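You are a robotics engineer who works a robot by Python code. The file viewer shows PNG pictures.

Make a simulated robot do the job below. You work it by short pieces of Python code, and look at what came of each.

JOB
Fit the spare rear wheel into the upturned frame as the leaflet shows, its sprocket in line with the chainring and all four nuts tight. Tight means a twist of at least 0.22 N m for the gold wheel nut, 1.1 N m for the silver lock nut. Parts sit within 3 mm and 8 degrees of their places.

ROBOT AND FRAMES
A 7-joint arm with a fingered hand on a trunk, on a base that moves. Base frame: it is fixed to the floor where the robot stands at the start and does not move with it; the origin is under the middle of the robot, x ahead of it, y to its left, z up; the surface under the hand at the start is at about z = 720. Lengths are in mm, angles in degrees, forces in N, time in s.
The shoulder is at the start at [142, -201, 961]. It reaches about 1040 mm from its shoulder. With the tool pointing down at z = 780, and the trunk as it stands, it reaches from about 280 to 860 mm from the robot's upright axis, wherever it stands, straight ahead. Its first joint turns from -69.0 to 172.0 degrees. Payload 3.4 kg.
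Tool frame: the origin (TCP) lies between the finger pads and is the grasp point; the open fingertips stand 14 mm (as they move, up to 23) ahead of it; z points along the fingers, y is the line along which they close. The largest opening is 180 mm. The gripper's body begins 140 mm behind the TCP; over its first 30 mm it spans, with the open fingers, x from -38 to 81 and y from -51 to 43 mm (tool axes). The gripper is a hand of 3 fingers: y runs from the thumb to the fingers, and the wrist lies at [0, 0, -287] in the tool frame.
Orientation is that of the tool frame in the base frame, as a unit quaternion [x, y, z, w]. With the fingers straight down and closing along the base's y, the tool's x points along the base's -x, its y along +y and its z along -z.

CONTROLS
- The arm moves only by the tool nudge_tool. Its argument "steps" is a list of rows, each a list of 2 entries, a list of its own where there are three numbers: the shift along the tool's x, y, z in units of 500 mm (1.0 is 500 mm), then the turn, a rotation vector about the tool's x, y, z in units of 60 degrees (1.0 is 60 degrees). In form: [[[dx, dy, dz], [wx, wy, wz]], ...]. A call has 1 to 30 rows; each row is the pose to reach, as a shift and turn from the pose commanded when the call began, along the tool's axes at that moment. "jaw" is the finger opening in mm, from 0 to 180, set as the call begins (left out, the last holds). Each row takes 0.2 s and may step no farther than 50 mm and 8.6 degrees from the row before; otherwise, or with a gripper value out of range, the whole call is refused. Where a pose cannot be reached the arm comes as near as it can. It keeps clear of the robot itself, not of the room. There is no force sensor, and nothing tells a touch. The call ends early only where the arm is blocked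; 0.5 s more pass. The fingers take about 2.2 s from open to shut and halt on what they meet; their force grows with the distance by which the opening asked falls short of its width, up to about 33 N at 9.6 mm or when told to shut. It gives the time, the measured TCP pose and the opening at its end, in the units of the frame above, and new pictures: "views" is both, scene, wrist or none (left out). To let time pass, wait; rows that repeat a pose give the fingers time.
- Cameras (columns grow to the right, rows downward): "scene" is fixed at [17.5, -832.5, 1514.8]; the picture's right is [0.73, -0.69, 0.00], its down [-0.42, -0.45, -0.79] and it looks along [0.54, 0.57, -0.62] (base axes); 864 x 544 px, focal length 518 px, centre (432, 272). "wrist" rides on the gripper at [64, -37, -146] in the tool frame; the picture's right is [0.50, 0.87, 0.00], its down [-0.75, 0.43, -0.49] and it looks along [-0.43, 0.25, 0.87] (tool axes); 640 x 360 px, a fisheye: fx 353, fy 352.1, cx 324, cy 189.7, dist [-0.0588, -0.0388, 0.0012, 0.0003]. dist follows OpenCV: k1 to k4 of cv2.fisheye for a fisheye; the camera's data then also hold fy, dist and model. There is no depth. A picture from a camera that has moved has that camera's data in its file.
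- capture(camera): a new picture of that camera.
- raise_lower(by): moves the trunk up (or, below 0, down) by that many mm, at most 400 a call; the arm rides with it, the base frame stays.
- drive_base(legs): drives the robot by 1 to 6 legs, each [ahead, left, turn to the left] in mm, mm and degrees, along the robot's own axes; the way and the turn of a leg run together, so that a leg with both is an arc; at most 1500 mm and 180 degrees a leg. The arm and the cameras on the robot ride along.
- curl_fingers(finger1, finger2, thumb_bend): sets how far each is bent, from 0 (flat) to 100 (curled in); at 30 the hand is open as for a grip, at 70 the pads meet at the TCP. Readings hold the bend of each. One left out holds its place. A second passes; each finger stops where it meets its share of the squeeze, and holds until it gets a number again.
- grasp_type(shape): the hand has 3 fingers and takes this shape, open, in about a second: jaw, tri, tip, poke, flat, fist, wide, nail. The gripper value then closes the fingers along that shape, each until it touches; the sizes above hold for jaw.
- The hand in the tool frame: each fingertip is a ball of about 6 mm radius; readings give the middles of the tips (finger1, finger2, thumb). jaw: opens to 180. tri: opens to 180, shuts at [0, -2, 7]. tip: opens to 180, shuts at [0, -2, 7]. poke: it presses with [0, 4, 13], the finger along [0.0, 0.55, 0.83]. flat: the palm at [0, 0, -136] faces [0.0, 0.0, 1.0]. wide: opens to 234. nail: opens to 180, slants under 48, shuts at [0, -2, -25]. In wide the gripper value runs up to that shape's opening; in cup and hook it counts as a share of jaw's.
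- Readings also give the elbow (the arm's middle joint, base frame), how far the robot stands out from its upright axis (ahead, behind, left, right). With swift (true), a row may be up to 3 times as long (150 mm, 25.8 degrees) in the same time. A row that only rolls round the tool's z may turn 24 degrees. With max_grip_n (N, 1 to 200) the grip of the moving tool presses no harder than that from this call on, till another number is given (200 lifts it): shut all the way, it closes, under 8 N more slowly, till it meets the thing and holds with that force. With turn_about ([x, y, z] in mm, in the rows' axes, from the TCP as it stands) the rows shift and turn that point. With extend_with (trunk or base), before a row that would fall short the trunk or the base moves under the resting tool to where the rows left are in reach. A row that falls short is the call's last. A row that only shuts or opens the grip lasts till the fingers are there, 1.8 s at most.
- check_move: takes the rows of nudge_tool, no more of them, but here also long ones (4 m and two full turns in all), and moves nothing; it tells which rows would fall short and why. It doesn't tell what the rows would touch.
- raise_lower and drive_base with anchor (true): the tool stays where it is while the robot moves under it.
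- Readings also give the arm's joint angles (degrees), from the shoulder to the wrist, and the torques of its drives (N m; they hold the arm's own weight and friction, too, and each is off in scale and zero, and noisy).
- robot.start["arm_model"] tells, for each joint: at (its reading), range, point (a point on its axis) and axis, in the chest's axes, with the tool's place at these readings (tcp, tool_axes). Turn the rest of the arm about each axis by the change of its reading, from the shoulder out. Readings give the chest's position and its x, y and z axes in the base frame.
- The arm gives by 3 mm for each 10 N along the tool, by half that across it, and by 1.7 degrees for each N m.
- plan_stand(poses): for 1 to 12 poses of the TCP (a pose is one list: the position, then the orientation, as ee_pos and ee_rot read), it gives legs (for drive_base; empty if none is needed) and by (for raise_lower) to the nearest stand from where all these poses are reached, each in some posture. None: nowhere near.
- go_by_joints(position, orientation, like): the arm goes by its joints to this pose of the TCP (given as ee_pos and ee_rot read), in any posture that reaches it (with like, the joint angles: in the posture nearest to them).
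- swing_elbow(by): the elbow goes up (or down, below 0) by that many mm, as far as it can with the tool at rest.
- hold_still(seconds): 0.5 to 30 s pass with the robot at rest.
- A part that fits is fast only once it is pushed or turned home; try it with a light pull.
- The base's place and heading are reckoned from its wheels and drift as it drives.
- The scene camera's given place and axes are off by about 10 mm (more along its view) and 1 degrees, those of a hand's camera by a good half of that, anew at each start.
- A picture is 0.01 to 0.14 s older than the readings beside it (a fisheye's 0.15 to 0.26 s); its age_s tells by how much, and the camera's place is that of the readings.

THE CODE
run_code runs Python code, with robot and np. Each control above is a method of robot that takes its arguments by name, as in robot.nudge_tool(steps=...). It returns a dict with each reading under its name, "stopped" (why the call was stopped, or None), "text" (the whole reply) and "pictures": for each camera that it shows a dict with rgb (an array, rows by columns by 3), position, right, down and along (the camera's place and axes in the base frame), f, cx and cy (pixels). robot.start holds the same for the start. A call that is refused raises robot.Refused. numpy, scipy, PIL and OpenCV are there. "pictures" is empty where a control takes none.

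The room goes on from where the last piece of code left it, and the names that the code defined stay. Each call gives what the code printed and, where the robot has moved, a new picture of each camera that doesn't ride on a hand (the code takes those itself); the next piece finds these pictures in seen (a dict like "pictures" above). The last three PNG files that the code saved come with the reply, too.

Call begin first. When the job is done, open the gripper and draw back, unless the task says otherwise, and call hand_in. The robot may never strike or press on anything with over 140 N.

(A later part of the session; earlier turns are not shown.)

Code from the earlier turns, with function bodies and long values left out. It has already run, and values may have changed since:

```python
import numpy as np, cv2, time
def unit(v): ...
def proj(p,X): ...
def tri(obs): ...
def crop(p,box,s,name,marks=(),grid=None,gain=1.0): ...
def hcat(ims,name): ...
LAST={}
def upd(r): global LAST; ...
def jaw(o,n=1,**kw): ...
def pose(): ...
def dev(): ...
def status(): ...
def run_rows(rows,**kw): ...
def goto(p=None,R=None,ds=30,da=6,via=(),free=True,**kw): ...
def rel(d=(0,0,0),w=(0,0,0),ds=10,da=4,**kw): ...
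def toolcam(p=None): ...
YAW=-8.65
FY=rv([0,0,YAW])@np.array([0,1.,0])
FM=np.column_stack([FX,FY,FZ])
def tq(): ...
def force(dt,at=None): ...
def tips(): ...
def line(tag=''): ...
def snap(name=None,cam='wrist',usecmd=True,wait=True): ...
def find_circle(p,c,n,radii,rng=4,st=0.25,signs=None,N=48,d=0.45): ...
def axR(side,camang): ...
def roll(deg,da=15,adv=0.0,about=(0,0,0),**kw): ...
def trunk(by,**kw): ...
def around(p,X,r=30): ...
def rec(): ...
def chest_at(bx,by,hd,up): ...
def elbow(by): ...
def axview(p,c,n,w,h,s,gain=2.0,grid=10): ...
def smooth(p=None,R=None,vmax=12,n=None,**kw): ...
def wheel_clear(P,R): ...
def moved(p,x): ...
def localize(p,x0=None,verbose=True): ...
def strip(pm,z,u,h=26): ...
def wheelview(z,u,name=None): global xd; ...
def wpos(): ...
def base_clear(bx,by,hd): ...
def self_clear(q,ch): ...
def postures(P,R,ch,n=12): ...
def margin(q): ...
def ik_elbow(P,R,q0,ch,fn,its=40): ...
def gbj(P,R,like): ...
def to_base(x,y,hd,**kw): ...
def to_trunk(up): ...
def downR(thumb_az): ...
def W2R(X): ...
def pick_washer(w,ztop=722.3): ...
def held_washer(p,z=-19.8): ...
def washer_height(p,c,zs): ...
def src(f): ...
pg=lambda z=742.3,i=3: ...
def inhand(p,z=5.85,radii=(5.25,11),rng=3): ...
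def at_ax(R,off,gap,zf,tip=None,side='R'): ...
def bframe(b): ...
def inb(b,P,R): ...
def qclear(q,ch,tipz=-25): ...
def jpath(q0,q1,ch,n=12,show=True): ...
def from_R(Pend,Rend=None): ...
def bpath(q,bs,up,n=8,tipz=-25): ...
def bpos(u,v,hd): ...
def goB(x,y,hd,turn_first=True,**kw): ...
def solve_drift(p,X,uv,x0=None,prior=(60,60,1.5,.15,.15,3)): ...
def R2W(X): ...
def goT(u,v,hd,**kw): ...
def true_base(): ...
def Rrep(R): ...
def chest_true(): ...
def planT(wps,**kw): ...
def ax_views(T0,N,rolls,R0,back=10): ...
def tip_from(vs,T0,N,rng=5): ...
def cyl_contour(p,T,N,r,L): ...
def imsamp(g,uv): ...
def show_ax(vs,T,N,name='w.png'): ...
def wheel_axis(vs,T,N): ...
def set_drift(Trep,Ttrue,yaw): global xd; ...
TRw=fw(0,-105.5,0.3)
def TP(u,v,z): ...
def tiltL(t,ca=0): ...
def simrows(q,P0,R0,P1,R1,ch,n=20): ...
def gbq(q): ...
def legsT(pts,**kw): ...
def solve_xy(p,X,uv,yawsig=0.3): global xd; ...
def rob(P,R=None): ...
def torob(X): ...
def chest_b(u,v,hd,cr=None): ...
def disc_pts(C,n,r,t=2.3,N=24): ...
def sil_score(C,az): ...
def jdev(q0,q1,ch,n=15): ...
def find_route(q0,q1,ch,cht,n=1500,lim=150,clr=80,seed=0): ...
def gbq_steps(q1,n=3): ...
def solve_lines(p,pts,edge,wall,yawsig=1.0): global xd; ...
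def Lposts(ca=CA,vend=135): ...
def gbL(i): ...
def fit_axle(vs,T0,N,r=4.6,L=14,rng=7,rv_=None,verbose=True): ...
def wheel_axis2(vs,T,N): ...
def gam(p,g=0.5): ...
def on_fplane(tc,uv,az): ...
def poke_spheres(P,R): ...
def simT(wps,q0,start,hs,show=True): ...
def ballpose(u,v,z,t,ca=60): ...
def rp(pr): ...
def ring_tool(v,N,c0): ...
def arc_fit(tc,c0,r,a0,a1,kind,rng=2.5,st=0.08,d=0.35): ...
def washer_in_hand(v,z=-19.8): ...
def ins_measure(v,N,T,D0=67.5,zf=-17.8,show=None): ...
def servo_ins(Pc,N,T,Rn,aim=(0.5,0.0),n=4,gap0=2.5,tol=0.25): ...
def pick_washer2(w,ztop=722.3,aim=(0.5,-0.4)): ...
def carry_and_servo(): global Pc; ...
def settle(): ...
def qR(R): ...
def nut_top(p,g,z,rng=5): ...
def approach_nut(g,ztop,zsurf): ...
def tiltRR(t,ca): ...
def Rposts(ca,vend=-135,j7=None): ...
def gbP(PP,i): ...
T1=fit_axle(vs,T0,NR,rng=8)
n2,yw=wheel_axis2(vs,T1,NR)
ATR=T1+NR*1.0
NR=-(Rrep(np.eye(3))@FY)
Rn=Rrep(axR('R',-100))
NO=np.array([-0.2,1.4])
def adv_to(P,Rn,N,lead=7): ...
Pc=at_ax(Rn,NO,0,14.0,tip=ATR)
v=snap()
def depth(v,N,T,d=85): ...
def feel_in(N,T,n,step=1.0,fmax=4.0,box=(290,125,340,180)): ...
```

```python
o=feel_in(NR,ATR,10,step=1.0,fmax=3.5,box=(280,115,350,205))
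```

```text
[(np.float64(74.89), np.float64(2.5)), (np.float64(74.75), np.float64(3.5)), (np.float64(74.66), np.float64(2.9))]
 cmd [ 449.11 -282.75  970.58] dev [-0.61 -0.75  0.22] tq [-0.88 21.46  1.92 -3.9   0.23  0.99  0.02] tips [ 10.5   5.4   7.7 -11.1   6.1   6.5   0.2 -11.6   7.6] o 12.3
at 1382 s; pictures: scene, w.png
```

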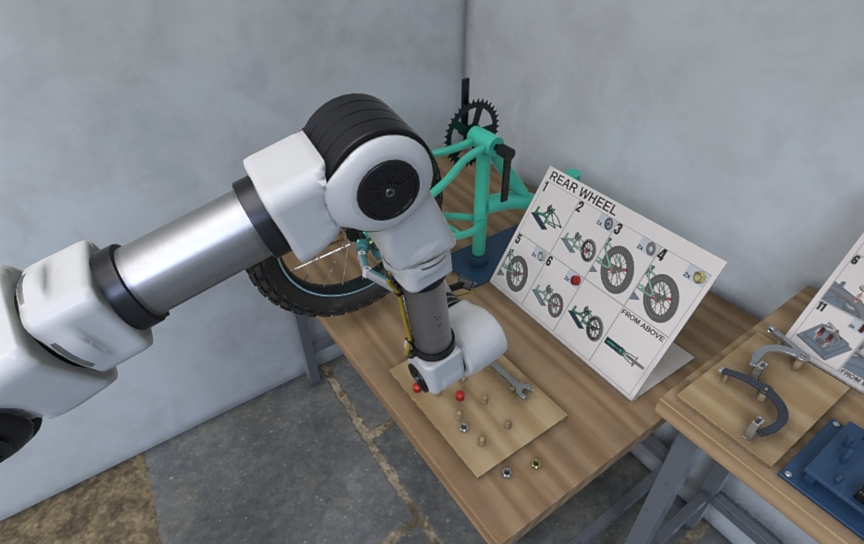

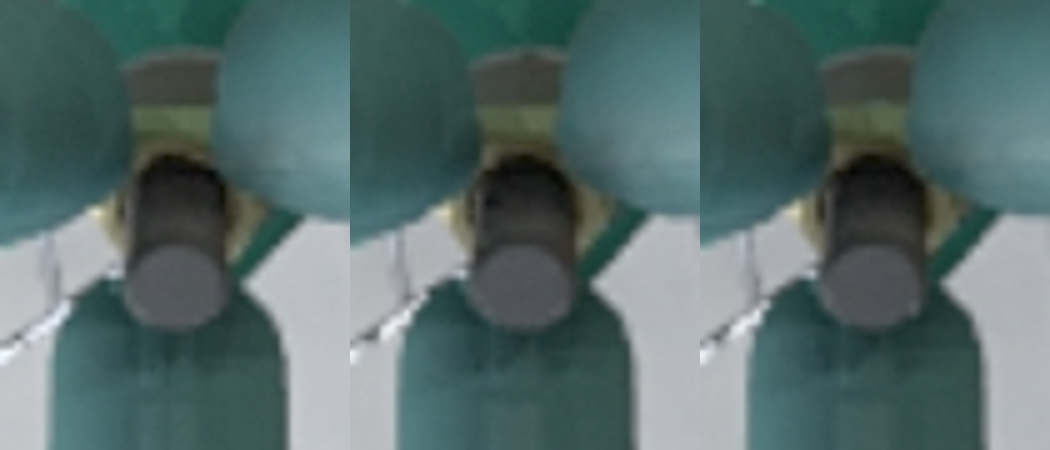

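```python
def axle_in_tool(v,N,T,d=85):
    D=depth(v,N,T); tc=toolcam(v); c,s_=find_circle(tc,np.array([0,0,D-d]),[0,0,1],[4.1],rng=3); return c,s_
v=snap(); print(axle_in_tool(v,NR,ATR), pose()[1].T@(ATR-pose()[0]))
rel(NR*0.8); t0=tq(); log=[]; ims=[]
for i in range(6):
    roll(30,da=10,about=(-0.2,0.9,0)); v=snap(); D=depth(v,NR,ATR); t=tq()
    print(i,'D',round(D,2),'t7',t[6],'F',np.round(force(t-t0)@FM,1),'dev',np.round(dev()[0],1),np.round(dev()[1],1),'o',LAST['opening'],tips().ravel()); ims.append(crop(gam(v,0.7),(280,115,350,205),3.3,None))
    if abs(t[6]-t0[6])>0.2: break
hcat(ims,'w.png')
```

```text
(array([ -1.31,   1.04, -10.33]), np.float64(5.738641630829401)) [ -0.2   1.4 -11.7]
0 D 74.69 t7 0.0 F [-0.4 -0.2 -0.9] dev [-0.8 -2.1 -0.1] [-0.  0. -0.] o 12.2 [ 10.3   5.7   6.9 -11.1   6.1   6.5   0.3 -10.    7. ]
1 D 74.65 t7 0.03 F [-2.6  0.5 -1.9] dev [-0.6 -2.1 -0.1] [ 0.  -0.  -0.1] o 12.2 [ 10.3   5.7   6.9 -11.1   6.1   6.5   0.3 -10.    7. ]
2 D 74.33 t7 0.03 F [-1.6  0.2 -1.7] dev [ 0.7 -0.1  0.1] [ 0.  -0.1 -0.2] o 12.2 [ 11.7   4.9   7.5 -10.    4.9   6.5  -0.3 -10.8   7.8]
3 D 74.28 t7 0.09 F [-2.5  0.1 -1.9] dev [-1.4 -1.1 -0.2] [ 0.1  0.  -0. ] o 12.3 [ 11.7   4.9   7.5 -10.3   5.    7.2  -0.3 -10.8   7.8]
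4 D 74.21 t7 0.04 F [-2.2 -0.6 -1.4] dev [-1.5 -1.  -0.1] [0.2 0.  0. ] o 12.2 [  9.3   5.    7.3 -10.3   5.    7.2  -0.3 -10.8   7.8]
5 D 74.08 t7 0.16 F [-3.4 -0.2  1.1] dev [-1.3 -1.7 -1.2] [ 0.2 -0.   0.3] o 11.6 [ 11.6   5.4   6.8 -10.3   5.    7.2  -0.3 -10.8   7.8]
at 1393 s; pictures: scene, w.png
```

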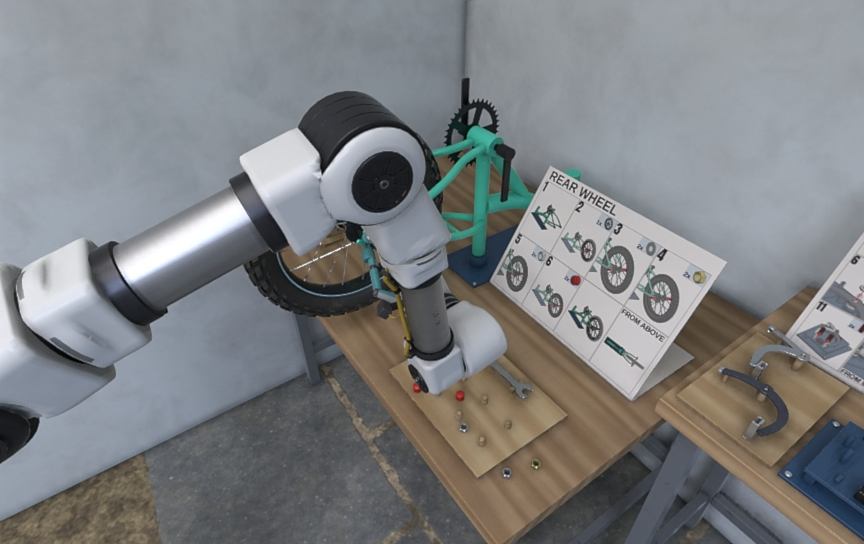

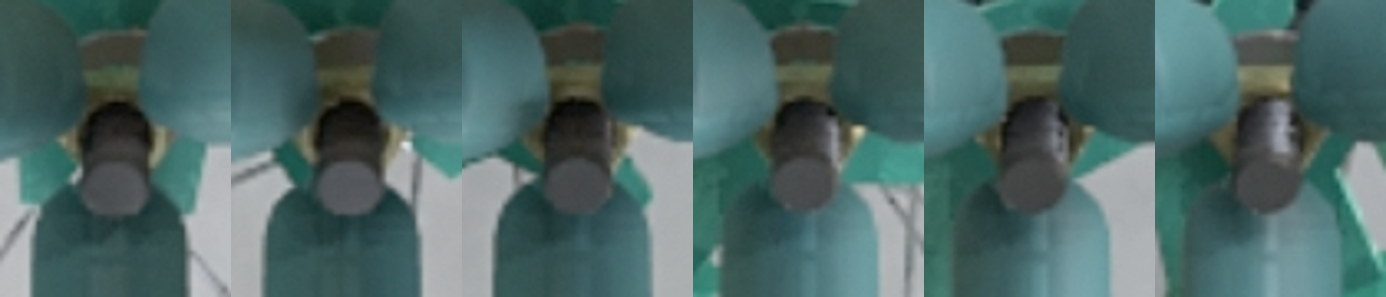

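```python
print(LAST['joint angles'])
roll(105,da=15,adv=0.2,about=(-0.2,0.9,0)); v=snap(); D1=depth(v,NR,ATR); t1=tq(); print(D1,LAST['joint angles']); line()
rel(NR*4,ds=1.5); v=snap(); print('pull',depth(v,NR,ATR),force(tq()-t1)@NR); line(); a=crop(gam(v,0.7),(280,115,350,205),5,None)
rel(-NR*2.5); jaw(28); v=snap(); line(); print(depth(v,NR,ATR))
hcat([a,crop(gam(v,0.7),(265,105,365,205),4.5,None)],'w.png')
```

```text
[18.8, 113.5, -103.6, 103.6, 84.1, 89.2, 48.9]
73.8433225094138 [16.2, 113.7, -102.1, 103.8, 84.8, 90.0, 154.1]
 cmd [ 447.93 -283.11  970.87] dev [-0.23  0.51  0.33] tq [-0.55 22.02  1.25 -4.02  0.5   0.77  0.04] tips [  9.7   4.6   6.1 -10.5   5.8   6.9  -0.3 -10.8   7.8] o 11.4
pull 74.61644463808135 -3.2479173359062585
 cmd [ 447.08 -287.02  970.87] dev [ 0.32  3.02 -0.47] tq [-1.45 21.35 -0.55 -4.47  1.13  0.39  0.09] tips [  9.4   5.1   7.3 -10.5   5.8   6.9  -0.3 -10.8   7.8] o 10.9
 cmd [ 447.61 -284.57  970.87] dev [ 0.89  1.17 -1.17] tq [-0.64 21.87  0.84 -3.41  0.35  0.76  0.02] tips [ 17.9   9.7   6.8 -17.1  10.8   6.4   0.6 -21.1   8. ] o 27.9
74.26909660104353
at 1399 s; pictures: scene, w.png
```

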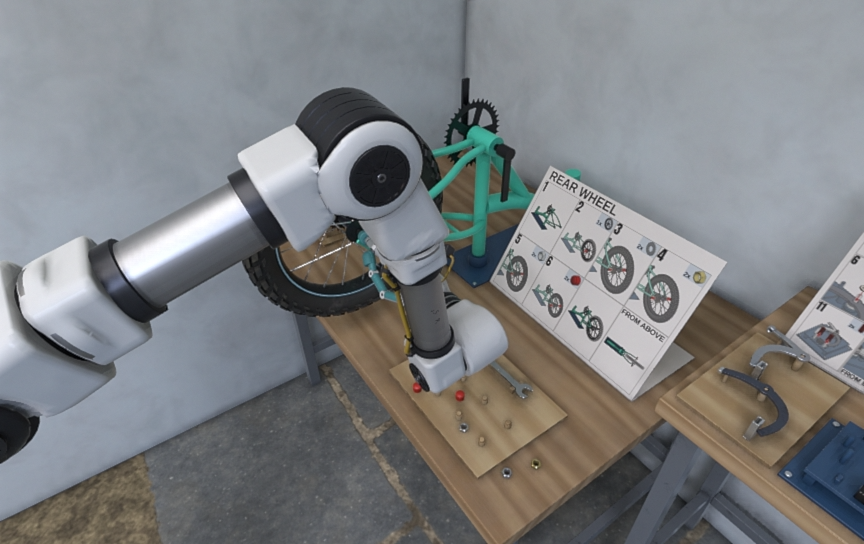

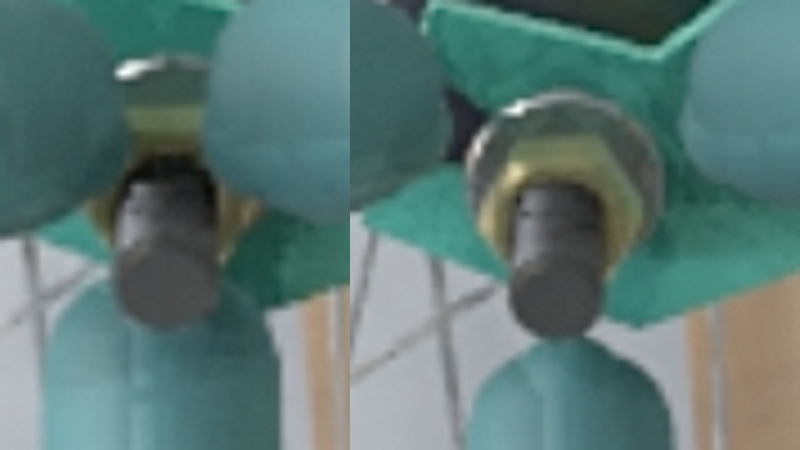

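```python
rel(NR*10,ds=5); vs=[snap()]
for d in (-100,-100,-100): roll(d,da=20); vs.append(snap())
print(status())
def stack(vs,T,N,items):
    res={}
    for name,d,radii,signs in items:
        obs=[]
        for v in vs:
            c,s_=find_circle(v,T-N*d,N,radii,rng=2.5,signs=signs); obs.append((v,*proj(v,c)))
        X,e=tri(obs); res[name]=X; print(name,'from tip',round((T-X)@N,2),'lateral',np.round(np.cross(N,X-T),1),e)
    return res
st=stack(vs,ATR,NR,[('tip',0,[4.1],None),('washer',29,[10.7],None),('nut',20,[6.8],None)])
hcat([crop(gam(v,0.7),around(v,ATR-NR*18,32),5.5,None) for v in vs],'w.png')
```

```text
t 1407.0 pos [ 445.8 -294.   970.6] z [0.21 0.98 0.  ] y [-0.41  0.09 -0.91] dev [ 0.3   0.35 -0.27] [ 0.22  0.1  -0.02] open 27.9 q [25.4, 114.5, -108.7, 103.5, 81.7, 87.6, -145.5] elbow [221.9, -555.0, 1307.7]
None
tip from tip -1.14 lateral [-0.2  0.  -0.6] [0.4, 0.8, 1.1, 1.0]
washer from tip 29.74 lateral [ 0.5 -0.1 -0.7] [1.0, 0.9, 1.1, 1.2]
nut from tip 17.4 lateral [-0.3  0.1 -1.1] [1.6, 4.1, 3.2, 0.9]
at 1407 s; pictures: scene, w.png
```

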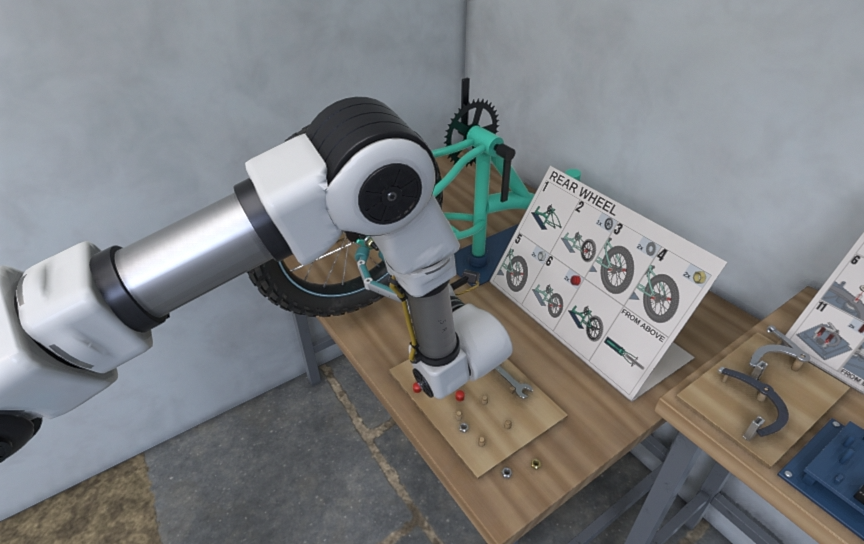

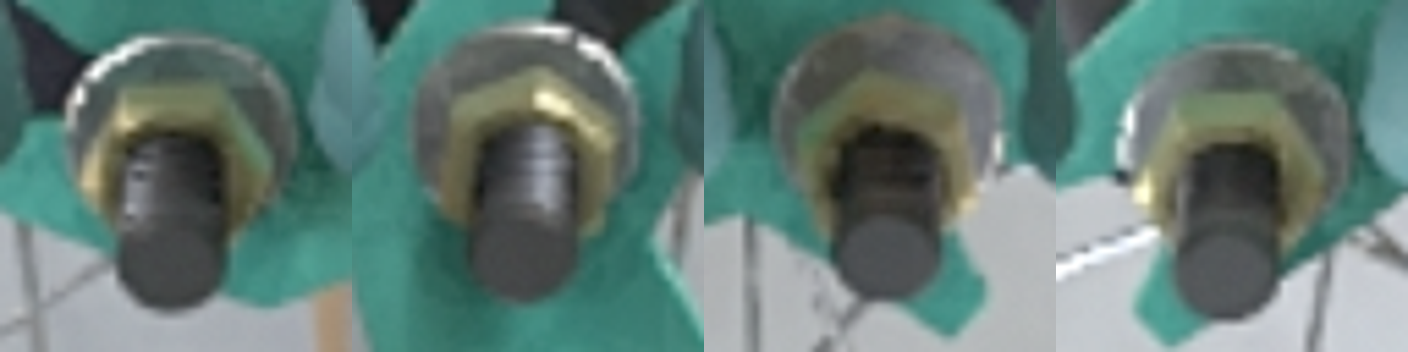

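```python
ATR=ATR+(st['tip']-ATR)-NR*((st['tip']-ATR)@NR)+NR*0.5
def onaxis(T,N,d): return T-N*d
def tq_avg(n=3):
    out=[tq()]
    for i in range(n-1): upd(robot.hold_still(seconds=0.5)); out.append(tq())
    return np.mean(out,0)
def regrip(T,N,Dwant,force_n,d0=85):
    """come in with open fingers until the picture depth is Dwant, then shut"""
    R=pose()[1]; v=snap(); D=depth(v,N,T,d0); P=pose()[0]; a=(T-P)@N+(D-Dwant)
    adv_to(T-N*a,R,N,lead=min(6,max(2,D-Dwant))); v=snap(); D=depth(v,N,T,d0); c,s_=axle_in_tool(v,N,T,d0); print('regrip at depth',round(D,2),'axle in tool',np.round(c,1),round(s_,1))
    jaw(0,1,max_grip_n=force_n); line()
def turn_log(T,N,total,step=30,tmax=0.2,d0=85,adv=1.25,box=(280,115,350,205),da=10):
    t0=tq_avg(2); ims=[]; done=0
    while done<total-1:
        s=min(step,total-done); roll(s,da=da,adv=adv*s/360); done+=s; v=snap(); D=depth(v,N,T,d0); t=tq()
        print(done,'D',round(D,2),'t7',t[6],'F',np.round(force(t-t0)@FM,1),'rot',np.round(dev()[1],1),'o',LAST['opening'],tips()[:,:2].ravel()); ims.append(crop(gam(v,0.7),box,3,None))
        if t[6]-0.06>tmax or t[6]-0.06<-tmax: break
    hcat(ims[-7:],'w.png'); return done
regrip(ATR,NR,73.4,10)
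turn_log(ATR,NR,300)
```

```text
regrip at depth 73.42 axle in tool [ -0.8   0.3 -11.6] 5.9
 cmd [ 447.29 -283.29  969.8 ] dev [0.41 1.09 0.  ] tq [-1.88 18.54  0.67 -3.5   0.03  0.09  0.07] tips [ 10.1   6.1   7.   -9.3   6.2   7.4  -0.8 -11.4   7.3] o 10.8
30 D 73.17 t7 0.06 F [ 0.4  2.1 -0.4] rot [0.  0.2 0.2] o 10.4 [  9.1   5.6  -9.2   5.6  -0.8 -11.4]
60 D 72.82 t7 0.09 F [-1.2  0.5 -1.7] rot [ 0. -0.  0.] o 9.5 [ 10.1   5.9  -9.2   5.6   0.1 -10.4]
90 D 72.83 t7 0.0 F [ 1.   1.  -0.2] rot [ 0. -0.  0.] o 9.4 [ 10.    5.7  -9.2   5.6   0.1 -10.4]
120 D 72.56 t7 0.09 F [-1.1  0.8 -0.8] rot [-0.   0.3 -0. ] o 10.9 [  9.7   5.9  -9.2   5.6   0.8 -11. ]
150 D 72.6 t7 0.08 F [-2.   0.1 -1.7] rot [-0.2 -0.  -0. ] o 10.1 [  9.7   5.9  -9.2   5.6   0.8 -11. ]
180 D 72.4 t7 0.06 F [-0.9 -0.3 -1.5] rot [ 0.2 -0.1  0. ] o 10.1 [  9.7   5.9  -9.2   5.6   0.6 -11. ]
210 D 72.49 t7 0.04 F [-1.7  1.1 -1.3] rot [0.  0.1 0.1] o 10.1 [  9.7   5.9  -9.2   5.6   0.6 -11. ]
240 D 72.5 t7 0.06 F [-2.6  0.7 -3.6] rot [ 0. -0.  0.] o 9.1 [  9.3   5.4  -9.7   5.    0.5 -12. ]
270 D 72.3 t7 0.05 F [-2.2  0.9 -4.1] rot [ 0.1  0.  -0. ] o 9.8 [  8.6   6.2  -9.7   5.    0.6 -10.4]
300 D 72.16 t7 0.04 F [-2.3  0.8 -3.1] rot [0.2 0.1 0.1] o 10.5 [ 10.2   6.3  -9.7   5.8   0.6 -10.4]
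at 1428 s; pictures: scene, w.png
```

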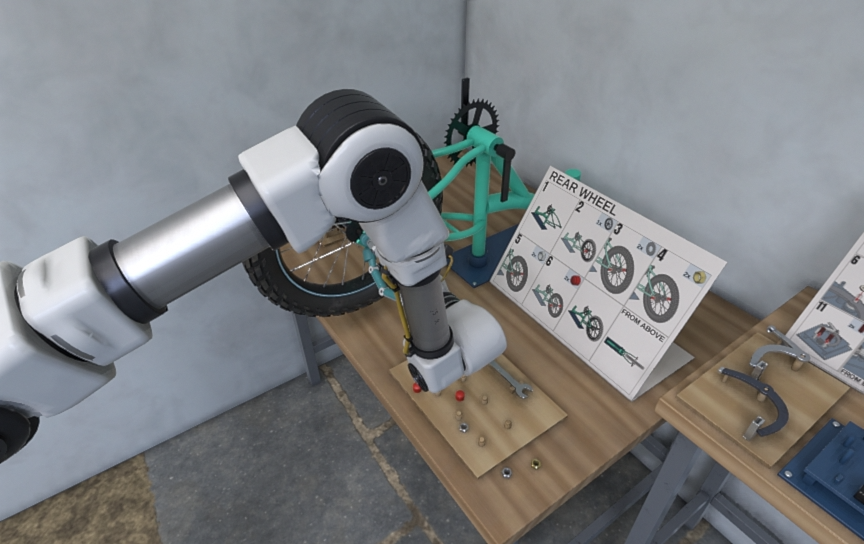

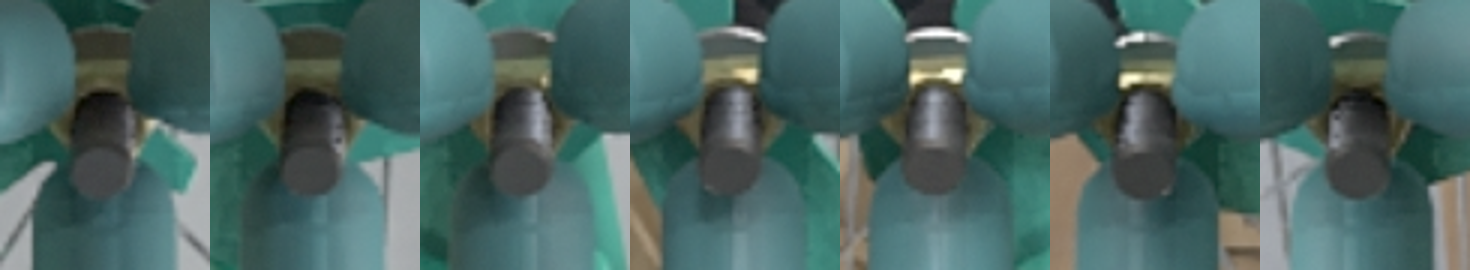

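```python
def stroke_back(N,deg=300,back=7):
    jaw(28); rel(N*back,ds=4); roll(-deg,da=22)
stroke_back(NR); v=snap(); a=crop(gam(v,0.7),around(v,ATR-NR*18,32),5.5,'w0.png')
regrip(ATR,NR,70.2,10)
turn_log(ATR,NR,300,tmax=0.12)
```

```text
regrip at depth 71.07 axle in tool [  0.5   0.6 -13.9] 6.1
 cmd [ 447.93 -280.33  969.8 ] dev [ 0.07 -0.27  0.9 ] tq [-1.75 19.47  1.09 -2.6  -0.15  0.17  0.  ] tips [ 11.8   6.1   6.7  -9.2   6.1   7.1   0.3 -10.3   6.8] o 10.4
30 D 70.75 t7 0.04 F [-0.4  0.8  0.5] rot [0.  0.3 0.2] o 10.4 [ 11.8   6.1  -9.1   6.2   0.1 -11.3]
60 D 70.57 t7 0.03 F [ 0.5 -0.3  0.4] rot [-0.   0.2  0.1] o 10.1 [  9.7   6.7  -9.7   5.    0.1 -11.3]
90 D 70.43 t7 -0.01 F [ 0.2 -1.  -0.2] rot [-0.1  0.1  0.1] o 9.7 [  9.7   6.7 -10.1   4.3   0.1 -11.3]
120 D 70.31 t7 0.09 F [ 1.2 -1.6 -0.3] rot [ 0.3  0.1 -0.1] o 10.0 [  9.7   6.7 -10.1   4.3  -0.1 -10. ]
150 D 70.17 t7 0.09 F [ 0.   0.2 -2.7] rot [ 0.1 -0.1 -0.4] o 10.4 [ 11.    6.3 -10.4   4.7  -0.3 -11.1]
180 D 70.02 t7 0.08 F [-1.1 -0.6 -5.9] rot [-0.1  0.1 -0.2] o 10.5 [ 11.7   5.3 -10.4   4.7   0.5 -12.4]
210 D 70.02 t7 0.04 F [-2.1 -2.4 -5. ] rot [ 0.   0.1 -0.1] o 9.8 [  9.3   6.  -10.9   5.4  -0.1 -11.2]
240 D 70.02 t7 0.12 F [-2.8 -2.5 -5.2] rot [-0.1  0.1  0. ] o 9.7 [ 11.1   4.5 -10.    5.5  -0.1 -11.2]
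270 D 69.91 t7 0.0 F [-2.8 -1.6 -4.9] rot [ 0.1  0.  -0. ] o 9.8 [ 10.    5.9 -11.5   4.8  -0.1 -11.2]
300 D 69.83 t7 0.0 F [-2.6 -1.  -3.8] rot [0.1 0.1 0.1] o 9.7 [ 11.3   5.5  -9.9   5.6   1.2 -10. ]
at 1456 s; pictures: scene, w0.png, w.png
```

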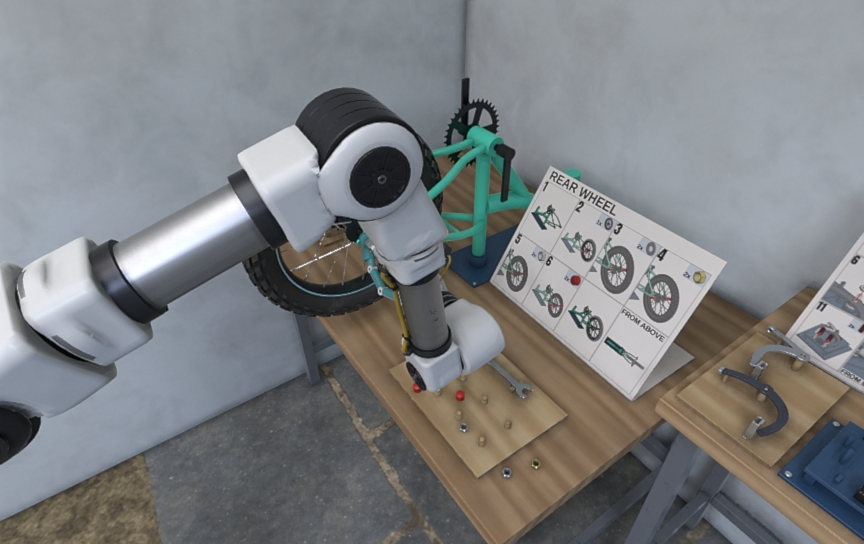

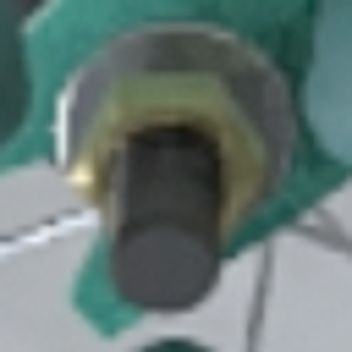

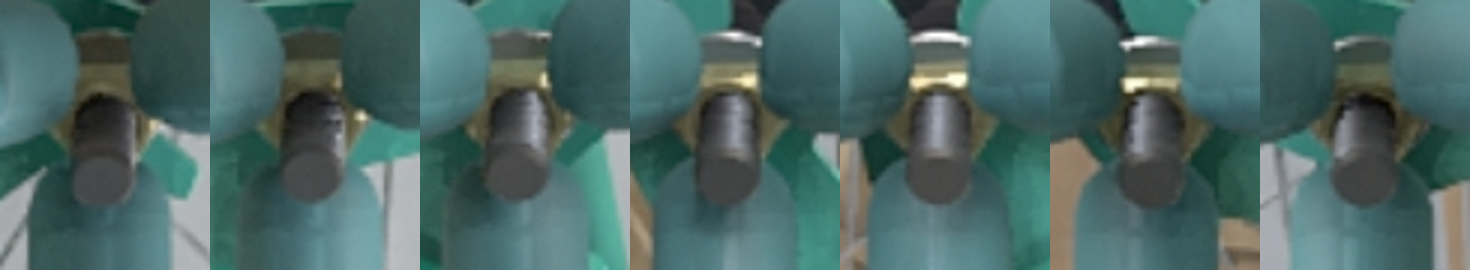

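```python
stroke_back(NR); v=snap(); a=crop(gam(v,0.7),around(v,ATR-NR*18,32),5.5,'w0.png')
regrip(ATR,NR,69.6,10)
turn_log(ATR,NR,300,tmax=0.12)
```

```text
regrip at depth 69.64 axle in tool [ -0.8   0.2 -15.4] 5.9
 cmd [ 448.23 -278.97  969.8 ] dev [-1.03 -0.23 -1.7 ] tq [-1.33 20.99  2.05 -3.66  0.42  0.68  0.05] tips [ 10.6   6.2   7.3 -10.3   5.9   6.9   0.  -12.    6.7] o 13.3
30 D 69.42 t7 0.08 F [-1.5  0.5 -0.7] rot [-0.2  0.1 -0. ] o 13.1 [ 10.6   6.2 -10.7   7.5   0.1 -11.2]
60 D 69.31 t7 0.03 F [-1.3 -0.6 -1.1] rot [ 0.   0.1 -0.1] o 13.2 [ 10.    7.   -9.4   6.8   0.1 -11.2]
90 D 68.93 t7 -0.01 F [ 0.4 -0.5 -1.3] rot [ 0.   0.  -0.3] o 14.3 [ 10.    6.  -10.    6.    0.1 -11.2]
120 D 68.95 t7 0.08 F [-0.2  1.6 -1.8] rot [-0.1  0.3  0.1] o 14.2 [ 10.    6.   -8.2   6.3   0.1 -11.2]
150 D 69.05 t7 0.09 F [-1.   2.  -1.5] rot [-0.  0.  0.] o 14.2 [  9.3   5.4  -8.2   6.3   0.1 -11.2]
180 D 68.96 t7 0.11 F [-1.4  1.9 -1.8] rot [-0.1  0.1  0.2] o 14.2 [  8.4   7.6 -10.1   7.    0.1 -11.2]
210 D 68.73 t7 0.14 F [-2.7  0.4 -2.4] rot [0.1 0.2 0.2] o 14.4 [  9.1   5.7 -10.4   6.    0.1 -11.2]
240 D 69.16 t7 0.03 F [-1.1  1.8 -2.1] rot [-0.  -0.1  0.2] o 12.6 [  9.1   5.7  -9.9   6.8  -0.4 -11. ]
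270 D 68.95 t7 0.02 F [-0.4  2.7 -1.3] rot [ 0.  -0.1  0.2] o 14.0 [  9.4   6.9  -9.9   6.8   0.1 -11.6]
300 D 68.97 t7 0.08 F [-1.1 -0.1 -1.5] rot [0.  0.2 0.3] o 14.0 [  9.4   6.9  -9.9   6.8   0.1 -11.1]
at 1485 s; pictures: scene, w0.png, w.png
```

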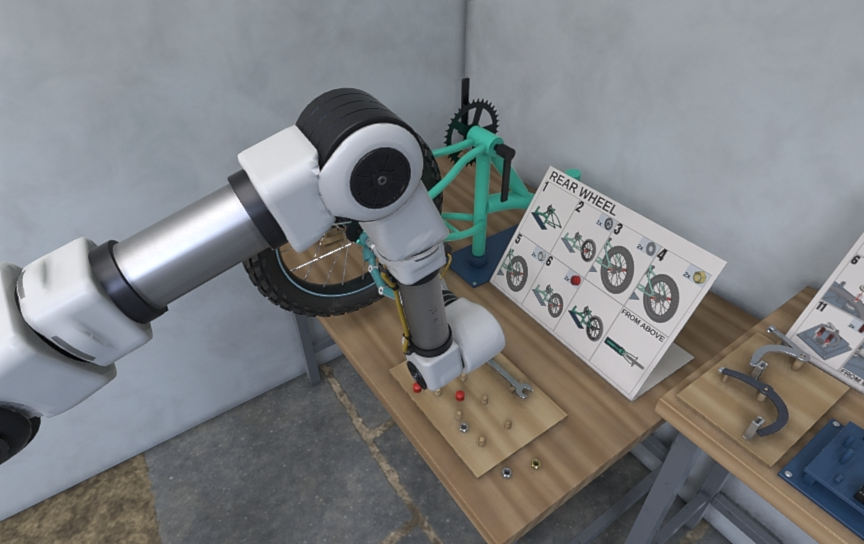

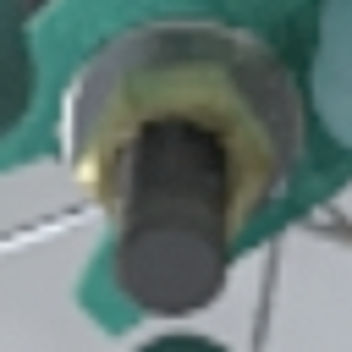

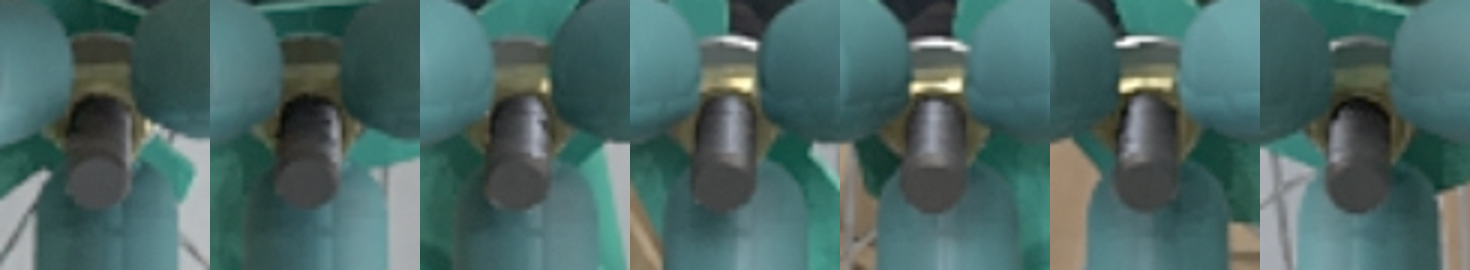

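```python
stroke_back(NR); v=snap(); a=crop(gam(v,0.7),around(v,ATR-NR*18,32),5.5,'w0.png')
regrip(ATR,NR,69.6,10)
turn_log(ATR,NR,300,tmax=0.12,adv=0)
```

```text
regrip at depth 69.8 axle in tool [ -1.1   0.4 -15.2] 5.3
 cmd [ 448.21 -279.05  969.8 ] dev [0.29 0.15 0.1 ] tq [-1.55 19.74  1.74 -3.52  0.16  0.38  0.08] tips [  9.8   6.2   7.1 -10.4   5.6   8.    0.1 -11.5   7. ] o 10.1
30 D 69.47 t7 0.05 F [0.8 0.4 0.2] rot [0.2 0.2 0. ] o 10.0 [  9.8   6.2 -10.4   5.6  -0.1 -11.3]
60 D 69.53 t7 0.0 F [-0.1  2.1 -2.2] rot [0.2 0.1 0.1] o 10.2 [  9.8   6.2  -9.7   5.2   0.7 -10.9]
90 D 69.42 t7 0.05 F [ 0.4 -0.4 -0.8] rot [ 0.2 -0.   0.1] o 10.0 [  9.8   6.2 -10.1   5.6   0.3 -11.6]
120 D 69.38 t7 0.08 F [-1.1  1.2 -2.8] rot [ 0.1 -0.1  0.1] o 10.0 [  9.8   6.2 -10.1   5.6   0.3 -11.6]
150 D 69.16 t7 0.01 F [-2.2  1.4 -0.4] rot [-0.   0.2  0. ] o 10.5 [  9.8   6.2  -9.5   4.7   0.9 -11. ]
180 D 69.44 t7 0.06 F [ 0.1  3.5 -2.4] rot [ 0.  -0.1 -0.1] o 10.1 [  9.8   6.2 -10.1   4.8   0.  -12.2]
210 D 69.43 t7 0.03 F [ 0.4  0.2 -0.9] rot [-0.1 -0.   0. ] o 9.4 [  9.8   6.2 -10.5   6.2   0.6 -10. ]
240 D 69.5 t7 0.07 F [ 1.7  0.9 -2.4] rot [ 0. -0.  0.] o 9.1 [  9.8   6.2 -10.5   6.2   0.6 -10. ]
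270 D 69.48 t7 0.05 F [-1.1  1.8 -3.7] rot [0.1 0.1 0.2] o 9.4 [  9.8   6.2 -10.5   6.2   0.  -11.1]
300 D 69.48 t7 0.04 F [-2.2  1.4 -3.5] rot [0.1 0.1 0.1] o 9.4 [  9.8   6.2 -10.5   6.2   0.  -11.1]
at 1513 s; pictures: scene, w0.png, w.png
```

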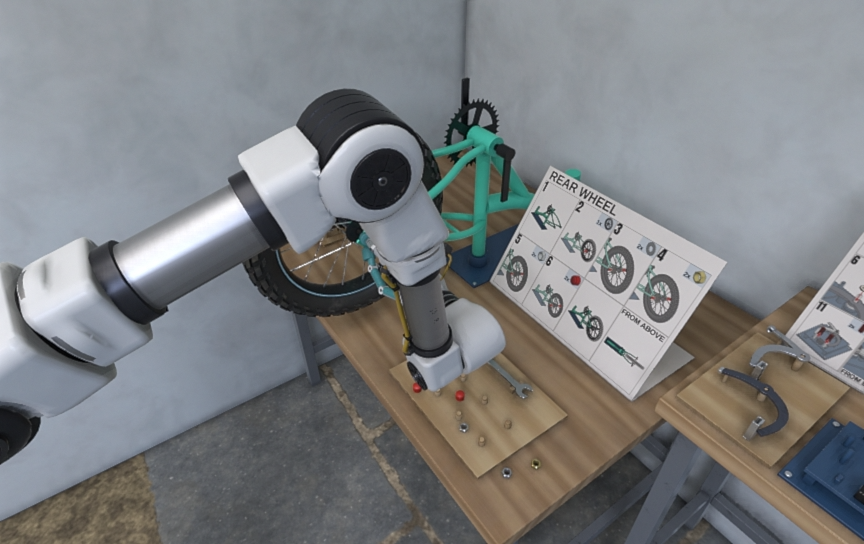

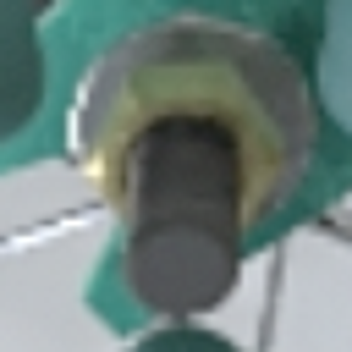

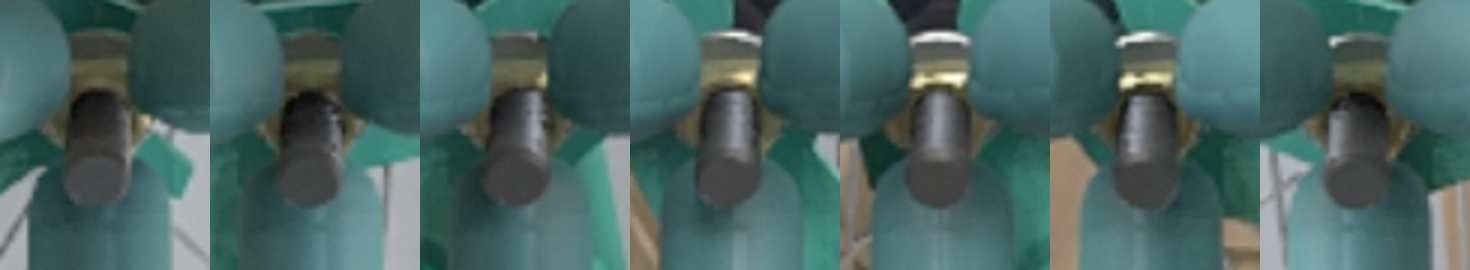

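```python
stroke_back(NR); v=snap(); tc=toolcam(v); Dn=depth(v,NR,ATR); print(Dn)
cd=unit([64,-37,0])
def yof(z,r): return proj(tc,cd*r+np.array([0,0,z]))[1]
from scipy.optimize import brentq
for D,yt,yb,yf,yw_ in ((84.3,275,141,93,45),(79.2,265,127,73,25),(76.8,270,120,66,20),(75.9,270,114,62,15)):
    z0=D-85; f=lambda r,dy:brentq(lambda d:yof(z0,0)-yof(z0+d,r)-dy/5.5,0,60)
    print(D,'nut top',round(f(5.0,yt-yb),1),'nut front',round(f(7.3,yt-yf),1),'washer back',round(f(10.7,yt-yw_),1))
ps=[snap() for _ in range(3)]; va=dict(v); va['rgb']=np.mean([q['rgb'].astype(float) for q in ps],0)
crop(gam(va,0.7),around(v,ATR-NR*18,32),14,'w.png',grid=5)
```

```text
76.74120529140774
84.3 nut top 17.8 nut front 24.2 washer back 28.1
79.2 nut top 17.3 nut front 24.7 washer back 28.2
76.8 nut top 19.4 nut front 26.8 washer back 29.7
75.9 nut top 20.5 nut front 27.4 washer back 30.6
at 1520 s; pictures: scene, w.png
```

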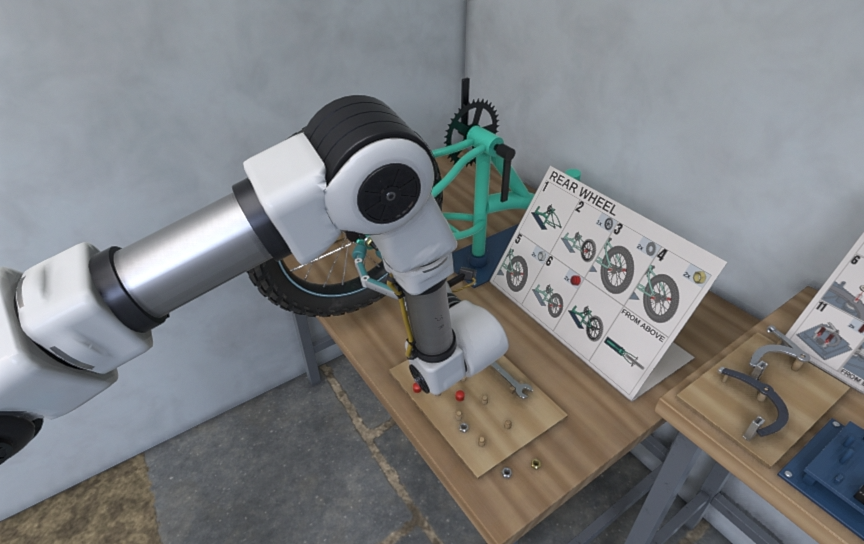

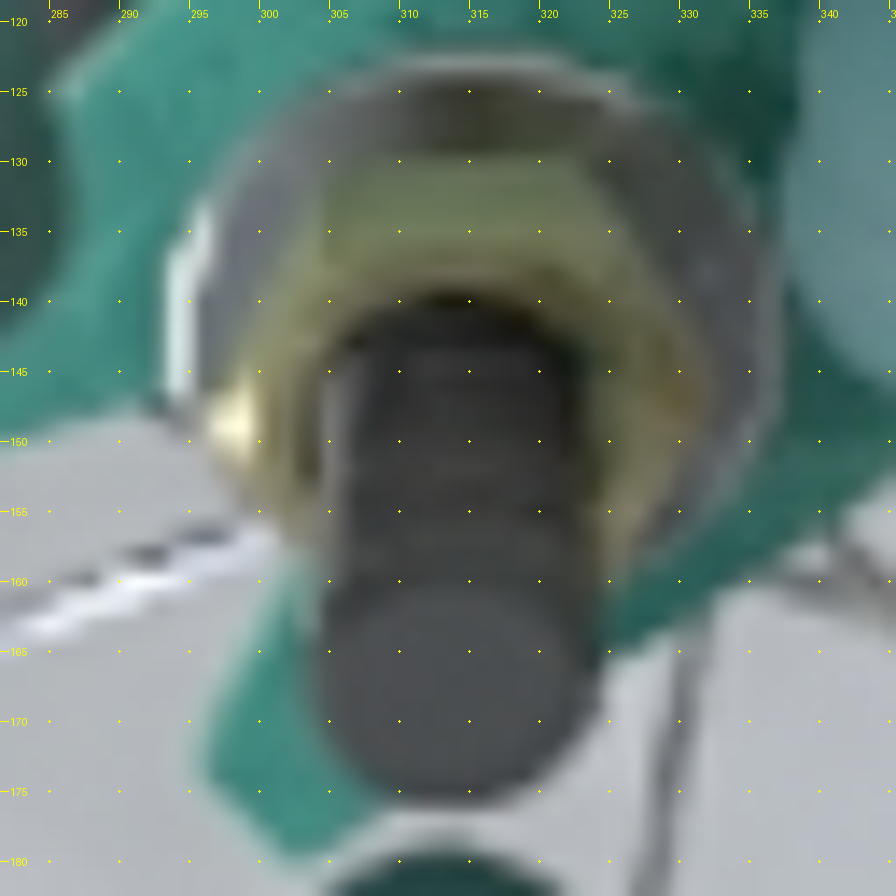

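```python
regrip(ATR,NR,69.2,14)
turn_log(ATR,NR,300,step=20,tmax=0.12,adv=0)
```

```text
regrip at depth 69.7 axle in tool [  0.    0.6 -15.3] 6.1
 cmd [ 448.32 -278.52  969.8 ] dev [-0.22  0.02  0.7 ] tq [-1.51 20.38  1.63 -3.71  0.26  0.51  0.05] tips [ 10.4   6.2   7.1  -9.2   6.3   6.7  -0.4 -10.7   6.5] o 10.9
20 D 69.36 t7 0.02 F [ 0.7 -0.9  0.8] rot [-0. -0.  0.] o 11.0 [  9.7   5.9  -9.6   5.4  -0.4 -10.7]
40 D 69.14 t7 0.06 F [ 1.7 -0.6  2. ] rot [-0.1  0.2  0. ] o 12.2 [  9.3   6.   -9.6   5.4   0.1 -10.7]
60 D 69.14 t7 0.06 F [ 2.  -0.6  1.6] rot [ 0.2 -0.1  0.2] o 12.3 [  9.3   6.  -10.    6.2   0.1 -10.7]
80 D 69.04 t7 0.05 F [ 0.6 -1.1 -0.8] rot [-0.1 -0.2  0.2] o 12.4 [ 10.5   6.   -8.9   5.8   0.1 -10.7]
100 D 68.95 t7 0.09 F [ 0.5 -0.1 -1.6] rot [-0.2 -0.   0.1] o 12.5 [ 10.5   6.   -8.9   5.8   0.1 -10.7]
120 D 68.99 t7 0.08 F [-0.  -1.3 -2.6] rot [ 0.1 -0.   0.2] o 11.3 [ 10.5   6.   -8.9   5.8   0.5 -11.4]
140 D 68.93 t7 0.08 F [-0.4 -1.1 -2.7] rot [-0.  -0.1  0.3] o 11.8 [ 10.5   6.   -8.9   5.8   0.5 -11.4]
160 D 69.05 t7 0.09 F [-1.8  0.4 -2.2] rot [ 0.  -0.   0.2] o 11.3 [  9.4   7.2  -9.5   5.3   0.5 -11.4]
180 D 68.93 t7 0.03 F [-0.7 -1.8 -2.6] rot [0.1 0.1 0.2] o 11.4 [  9.9   6.4  -8.6   6.3   0.5 -11.4]
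200 D 68.98 t7 0.07 F [-0.3 -1.  -2. ] rot [ 0.  -0.   0.2] o 11.2 [  9.4   7.8 -10.3   6.3   0.5 -11.4]
220 D 68.93 t7 0.05 F [-0.6 -1.  -0.7] rot [ 0.2 -0.1  0. ] o 11.7 [ 10.7   6.5  -9.1   6.    0.5 -11.4]
240 D 68.99 t7 0.13 F [-0.9 -0.   0.6] rot [-0.1  0.1 -0.2] o 11.7 [ 10.1   5.6  -9.4   6.5  -0.1 -10.7]
260 D 68.91 t7 0.09 F [-2.6  1.4 -1.7] rot [ 0.  -0.1 -0. ] o 11.7 [  8.3   6.7 -10.2   6.2  -0.1 -10.7]
280 D 68.98 t7 0.12 F [-2.7  1.  -2. ] rot [-0.2 -0.  -0. ] o 12.0 [  8.3   6.7 -10.2   6.2  -0.1 -10.7]
300 D 68.88 t7 0.17 F [-2.5  1.1  0.2] rot [-0.1  0.1  0. ] o 11.4 [  9.5   5.7  -9.    6.2  -0.5 -11.4]
at 1547 s; pictures: scene, w.png
```

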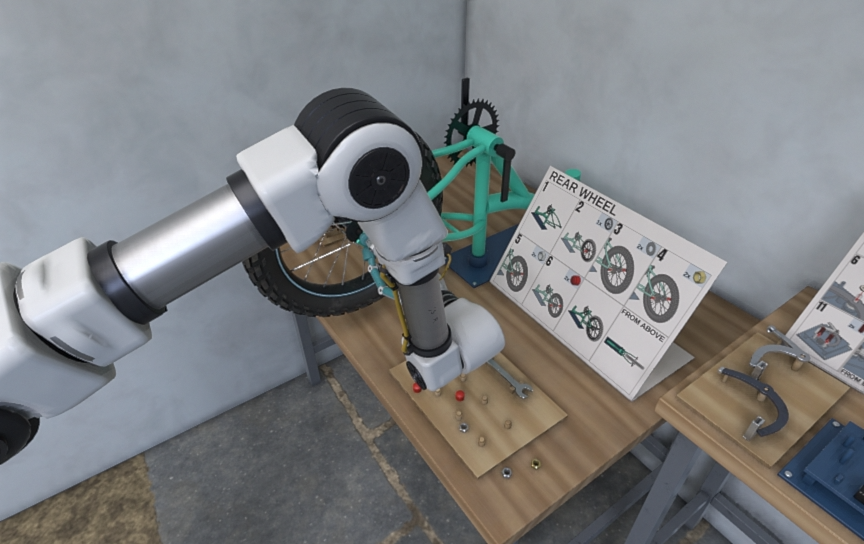

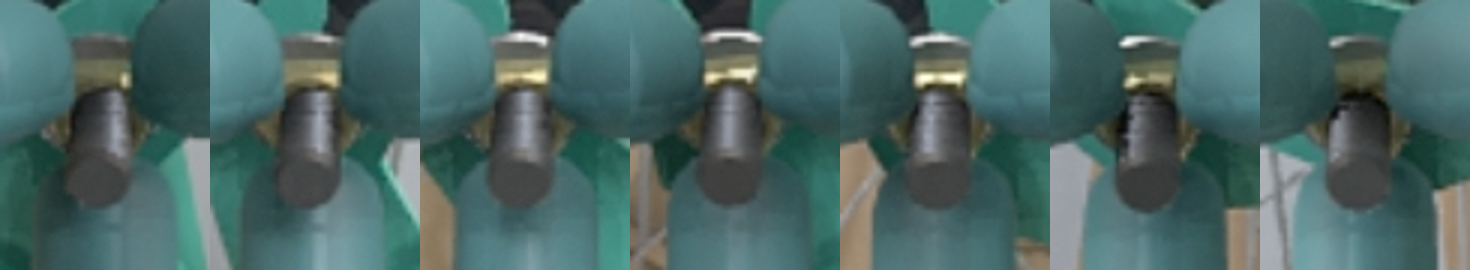

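```python
print(tq_avg(5)[6]); jaw(28); print('free',tq_avg(5)[6])
rel(NR*7,ds=4); roll(-300,da=22); v=snap(); a=crop(gam(v,0.7),around(v,ATR-NR*18,32),7,'w0.png'); print('free',tq_avg(5)[6])
regrip(ATR,NR,69.0,20)
def tighten(total,step=10,tmax=0.35,z7=0.06,box=(280,115,350,205),n=3):
    done=0; ims=[]
    while done<total-1:
        roll(step,da=5); done+=step; v=snap(); t=tq_avg(n)[6]-z7
        print(done,'t7 %.2f'%t,'rot',np.round(dev()[1],1),'o',LAST['opening'],tips()[:,:2].ravel()); ims.append(crop(gam(v,0.7),box,3,None))
        if abs(t)>tmax: break
    hcat(ims[-7:],'w.png'); return done
tighten(120)
```

```text
0.152
free 0.016
free 0.042
regrip at depth 68.84 axle in tool [ -0.7   1.1 -16.2] 5.3
 cmd [ 448.42 -278.07  969.8 ] dev [-0.82 -0.53  0.3 ] tq [-1.98 20.37  1.77 -4.21  0.49  0.43  0.11] tips [ 11.1   6.3   6.6  -9.4   6.1   7.1   0.1 -10.6   5.4] o 11.5
10 t7 0.06 rot [-0.2 -0.1  0.2] o 11.4 [ 11.    4.4  -8.9   7.2   0.1 -10.6]
20 t7 0.17 rot [-0.1 -0.4  0.2] o 12.7 [ 10.4   6.3  -8.8   5.7   0.4 -10.8]
30 t7 0.18 rot [-0.2 -0.4  0.3] o 12.4 [  6.8   8.1 -10.8   2.5   0.4 -10.8]
40 t7 0.14 rot [ 0.  -0.1  0.3] o 12.5 [  9.6   5.4  -9.9   4.9   0.4 -10.8]
50 t7 0.10 rot [-0.1 -0.2  0.3] o 12.8 [ 11.    4.8  -8.7   6.2   0.4 -10.8]
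60 t7 0.18 rot [-0.3 -0.3  0.1] o 12.7 [ 10.4   4.6  -9.1   4.    0.4 -11.7]
70 t7 0.22 rot [-0.1 -0.3 -0.1] o 12.7 [  9.9   5.6  -9.9   4.4  -0.4 -12.3]
80 t7 0.21 rot [-0.1 -0.2  0.2] o 12.8 [  9.9   5.6 -10.    5.8  -0.4 -12.3]
90 t7 0.20 rot [ 0.1 -0.3  0.2] o 12.7 [ 10.2   4.8  -9.    5.9  -0.4 -12.3]
100 t7 0.29 rot [-0.1 -0.6  0.5] o 13.4 [ 10.2   4.8  -9.    5.9  -0.4 -12.3]
110 t7 0.30 rot [ 0.2 -0.3  0.1] o 13.3 [ 10.2   4.8 -10.3   4.2  -0.4 -12.3]
120 t7 0.30 rot [ 0.2 -0.4  0.1] o 13.3 [ 10.2   4.8 -10.3   4.2  -0.4 -12.3]
at 1594 s; pictures: scene, w0.png, w.png
```

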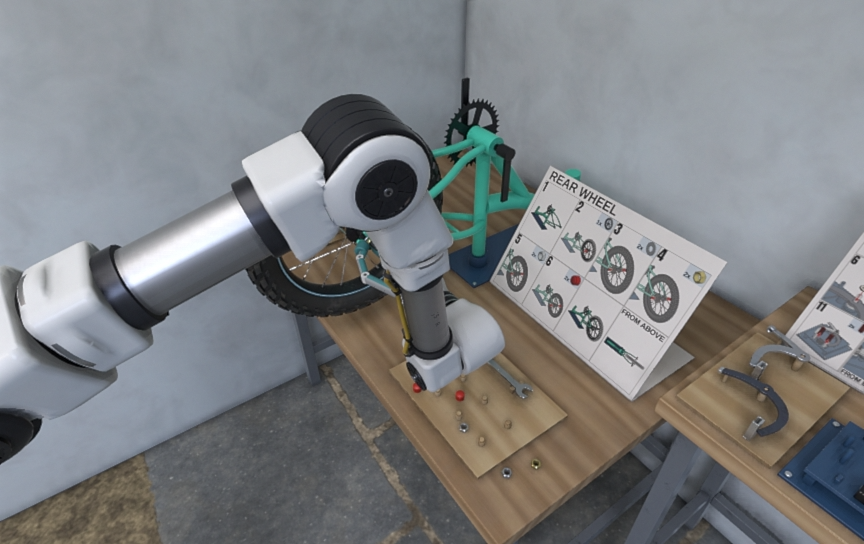

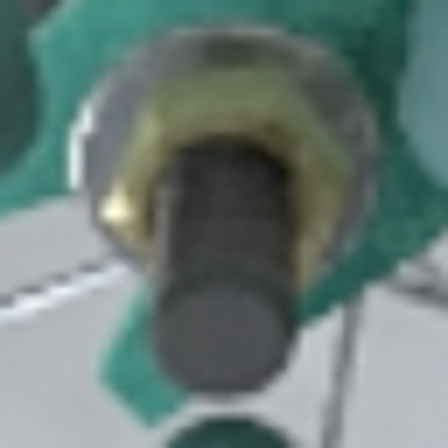

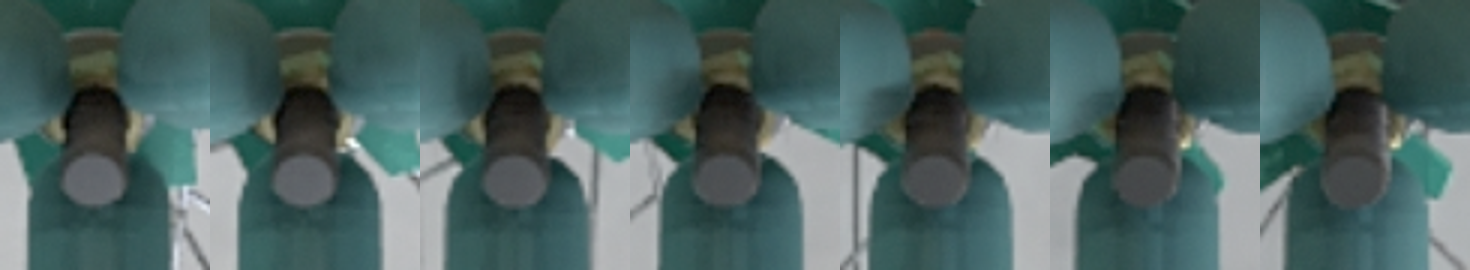

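```python
jaw(0,1,max_grip_n=33); line()
tighten(150,step=15,tmax=0.55,z7=0.04); print(LAST['joint angles'])
```

```text
cmd [ 448.42 -278.07  969.8 ] dev [-0.82 -0.23  0.4 ] tq [-1.57 18.21  0.68 -2.55 -0.41  0.09  0.38] tips [ 10.2   4.8   6.8 -10.3   4.2   7.7  -0.1 -11.    6.1] o 14.1
15 t7 0.46 rot [ 0.3 -0.7 -0.1] o 13.6 [ 10.6   5.2  -8.6   6.4  -0.1 -11. ]
30 t7 0.57 rot [ 0.2 -0.8 -0.3] o 13.7 [  9.5   4.3  -8.7   5.2  -0.1 -11. ]
[21.7, 114.2, -104.4, 104.2, 83.7, 87.2, 3.1]
at 1600 s; pictures: scene, w.png
```

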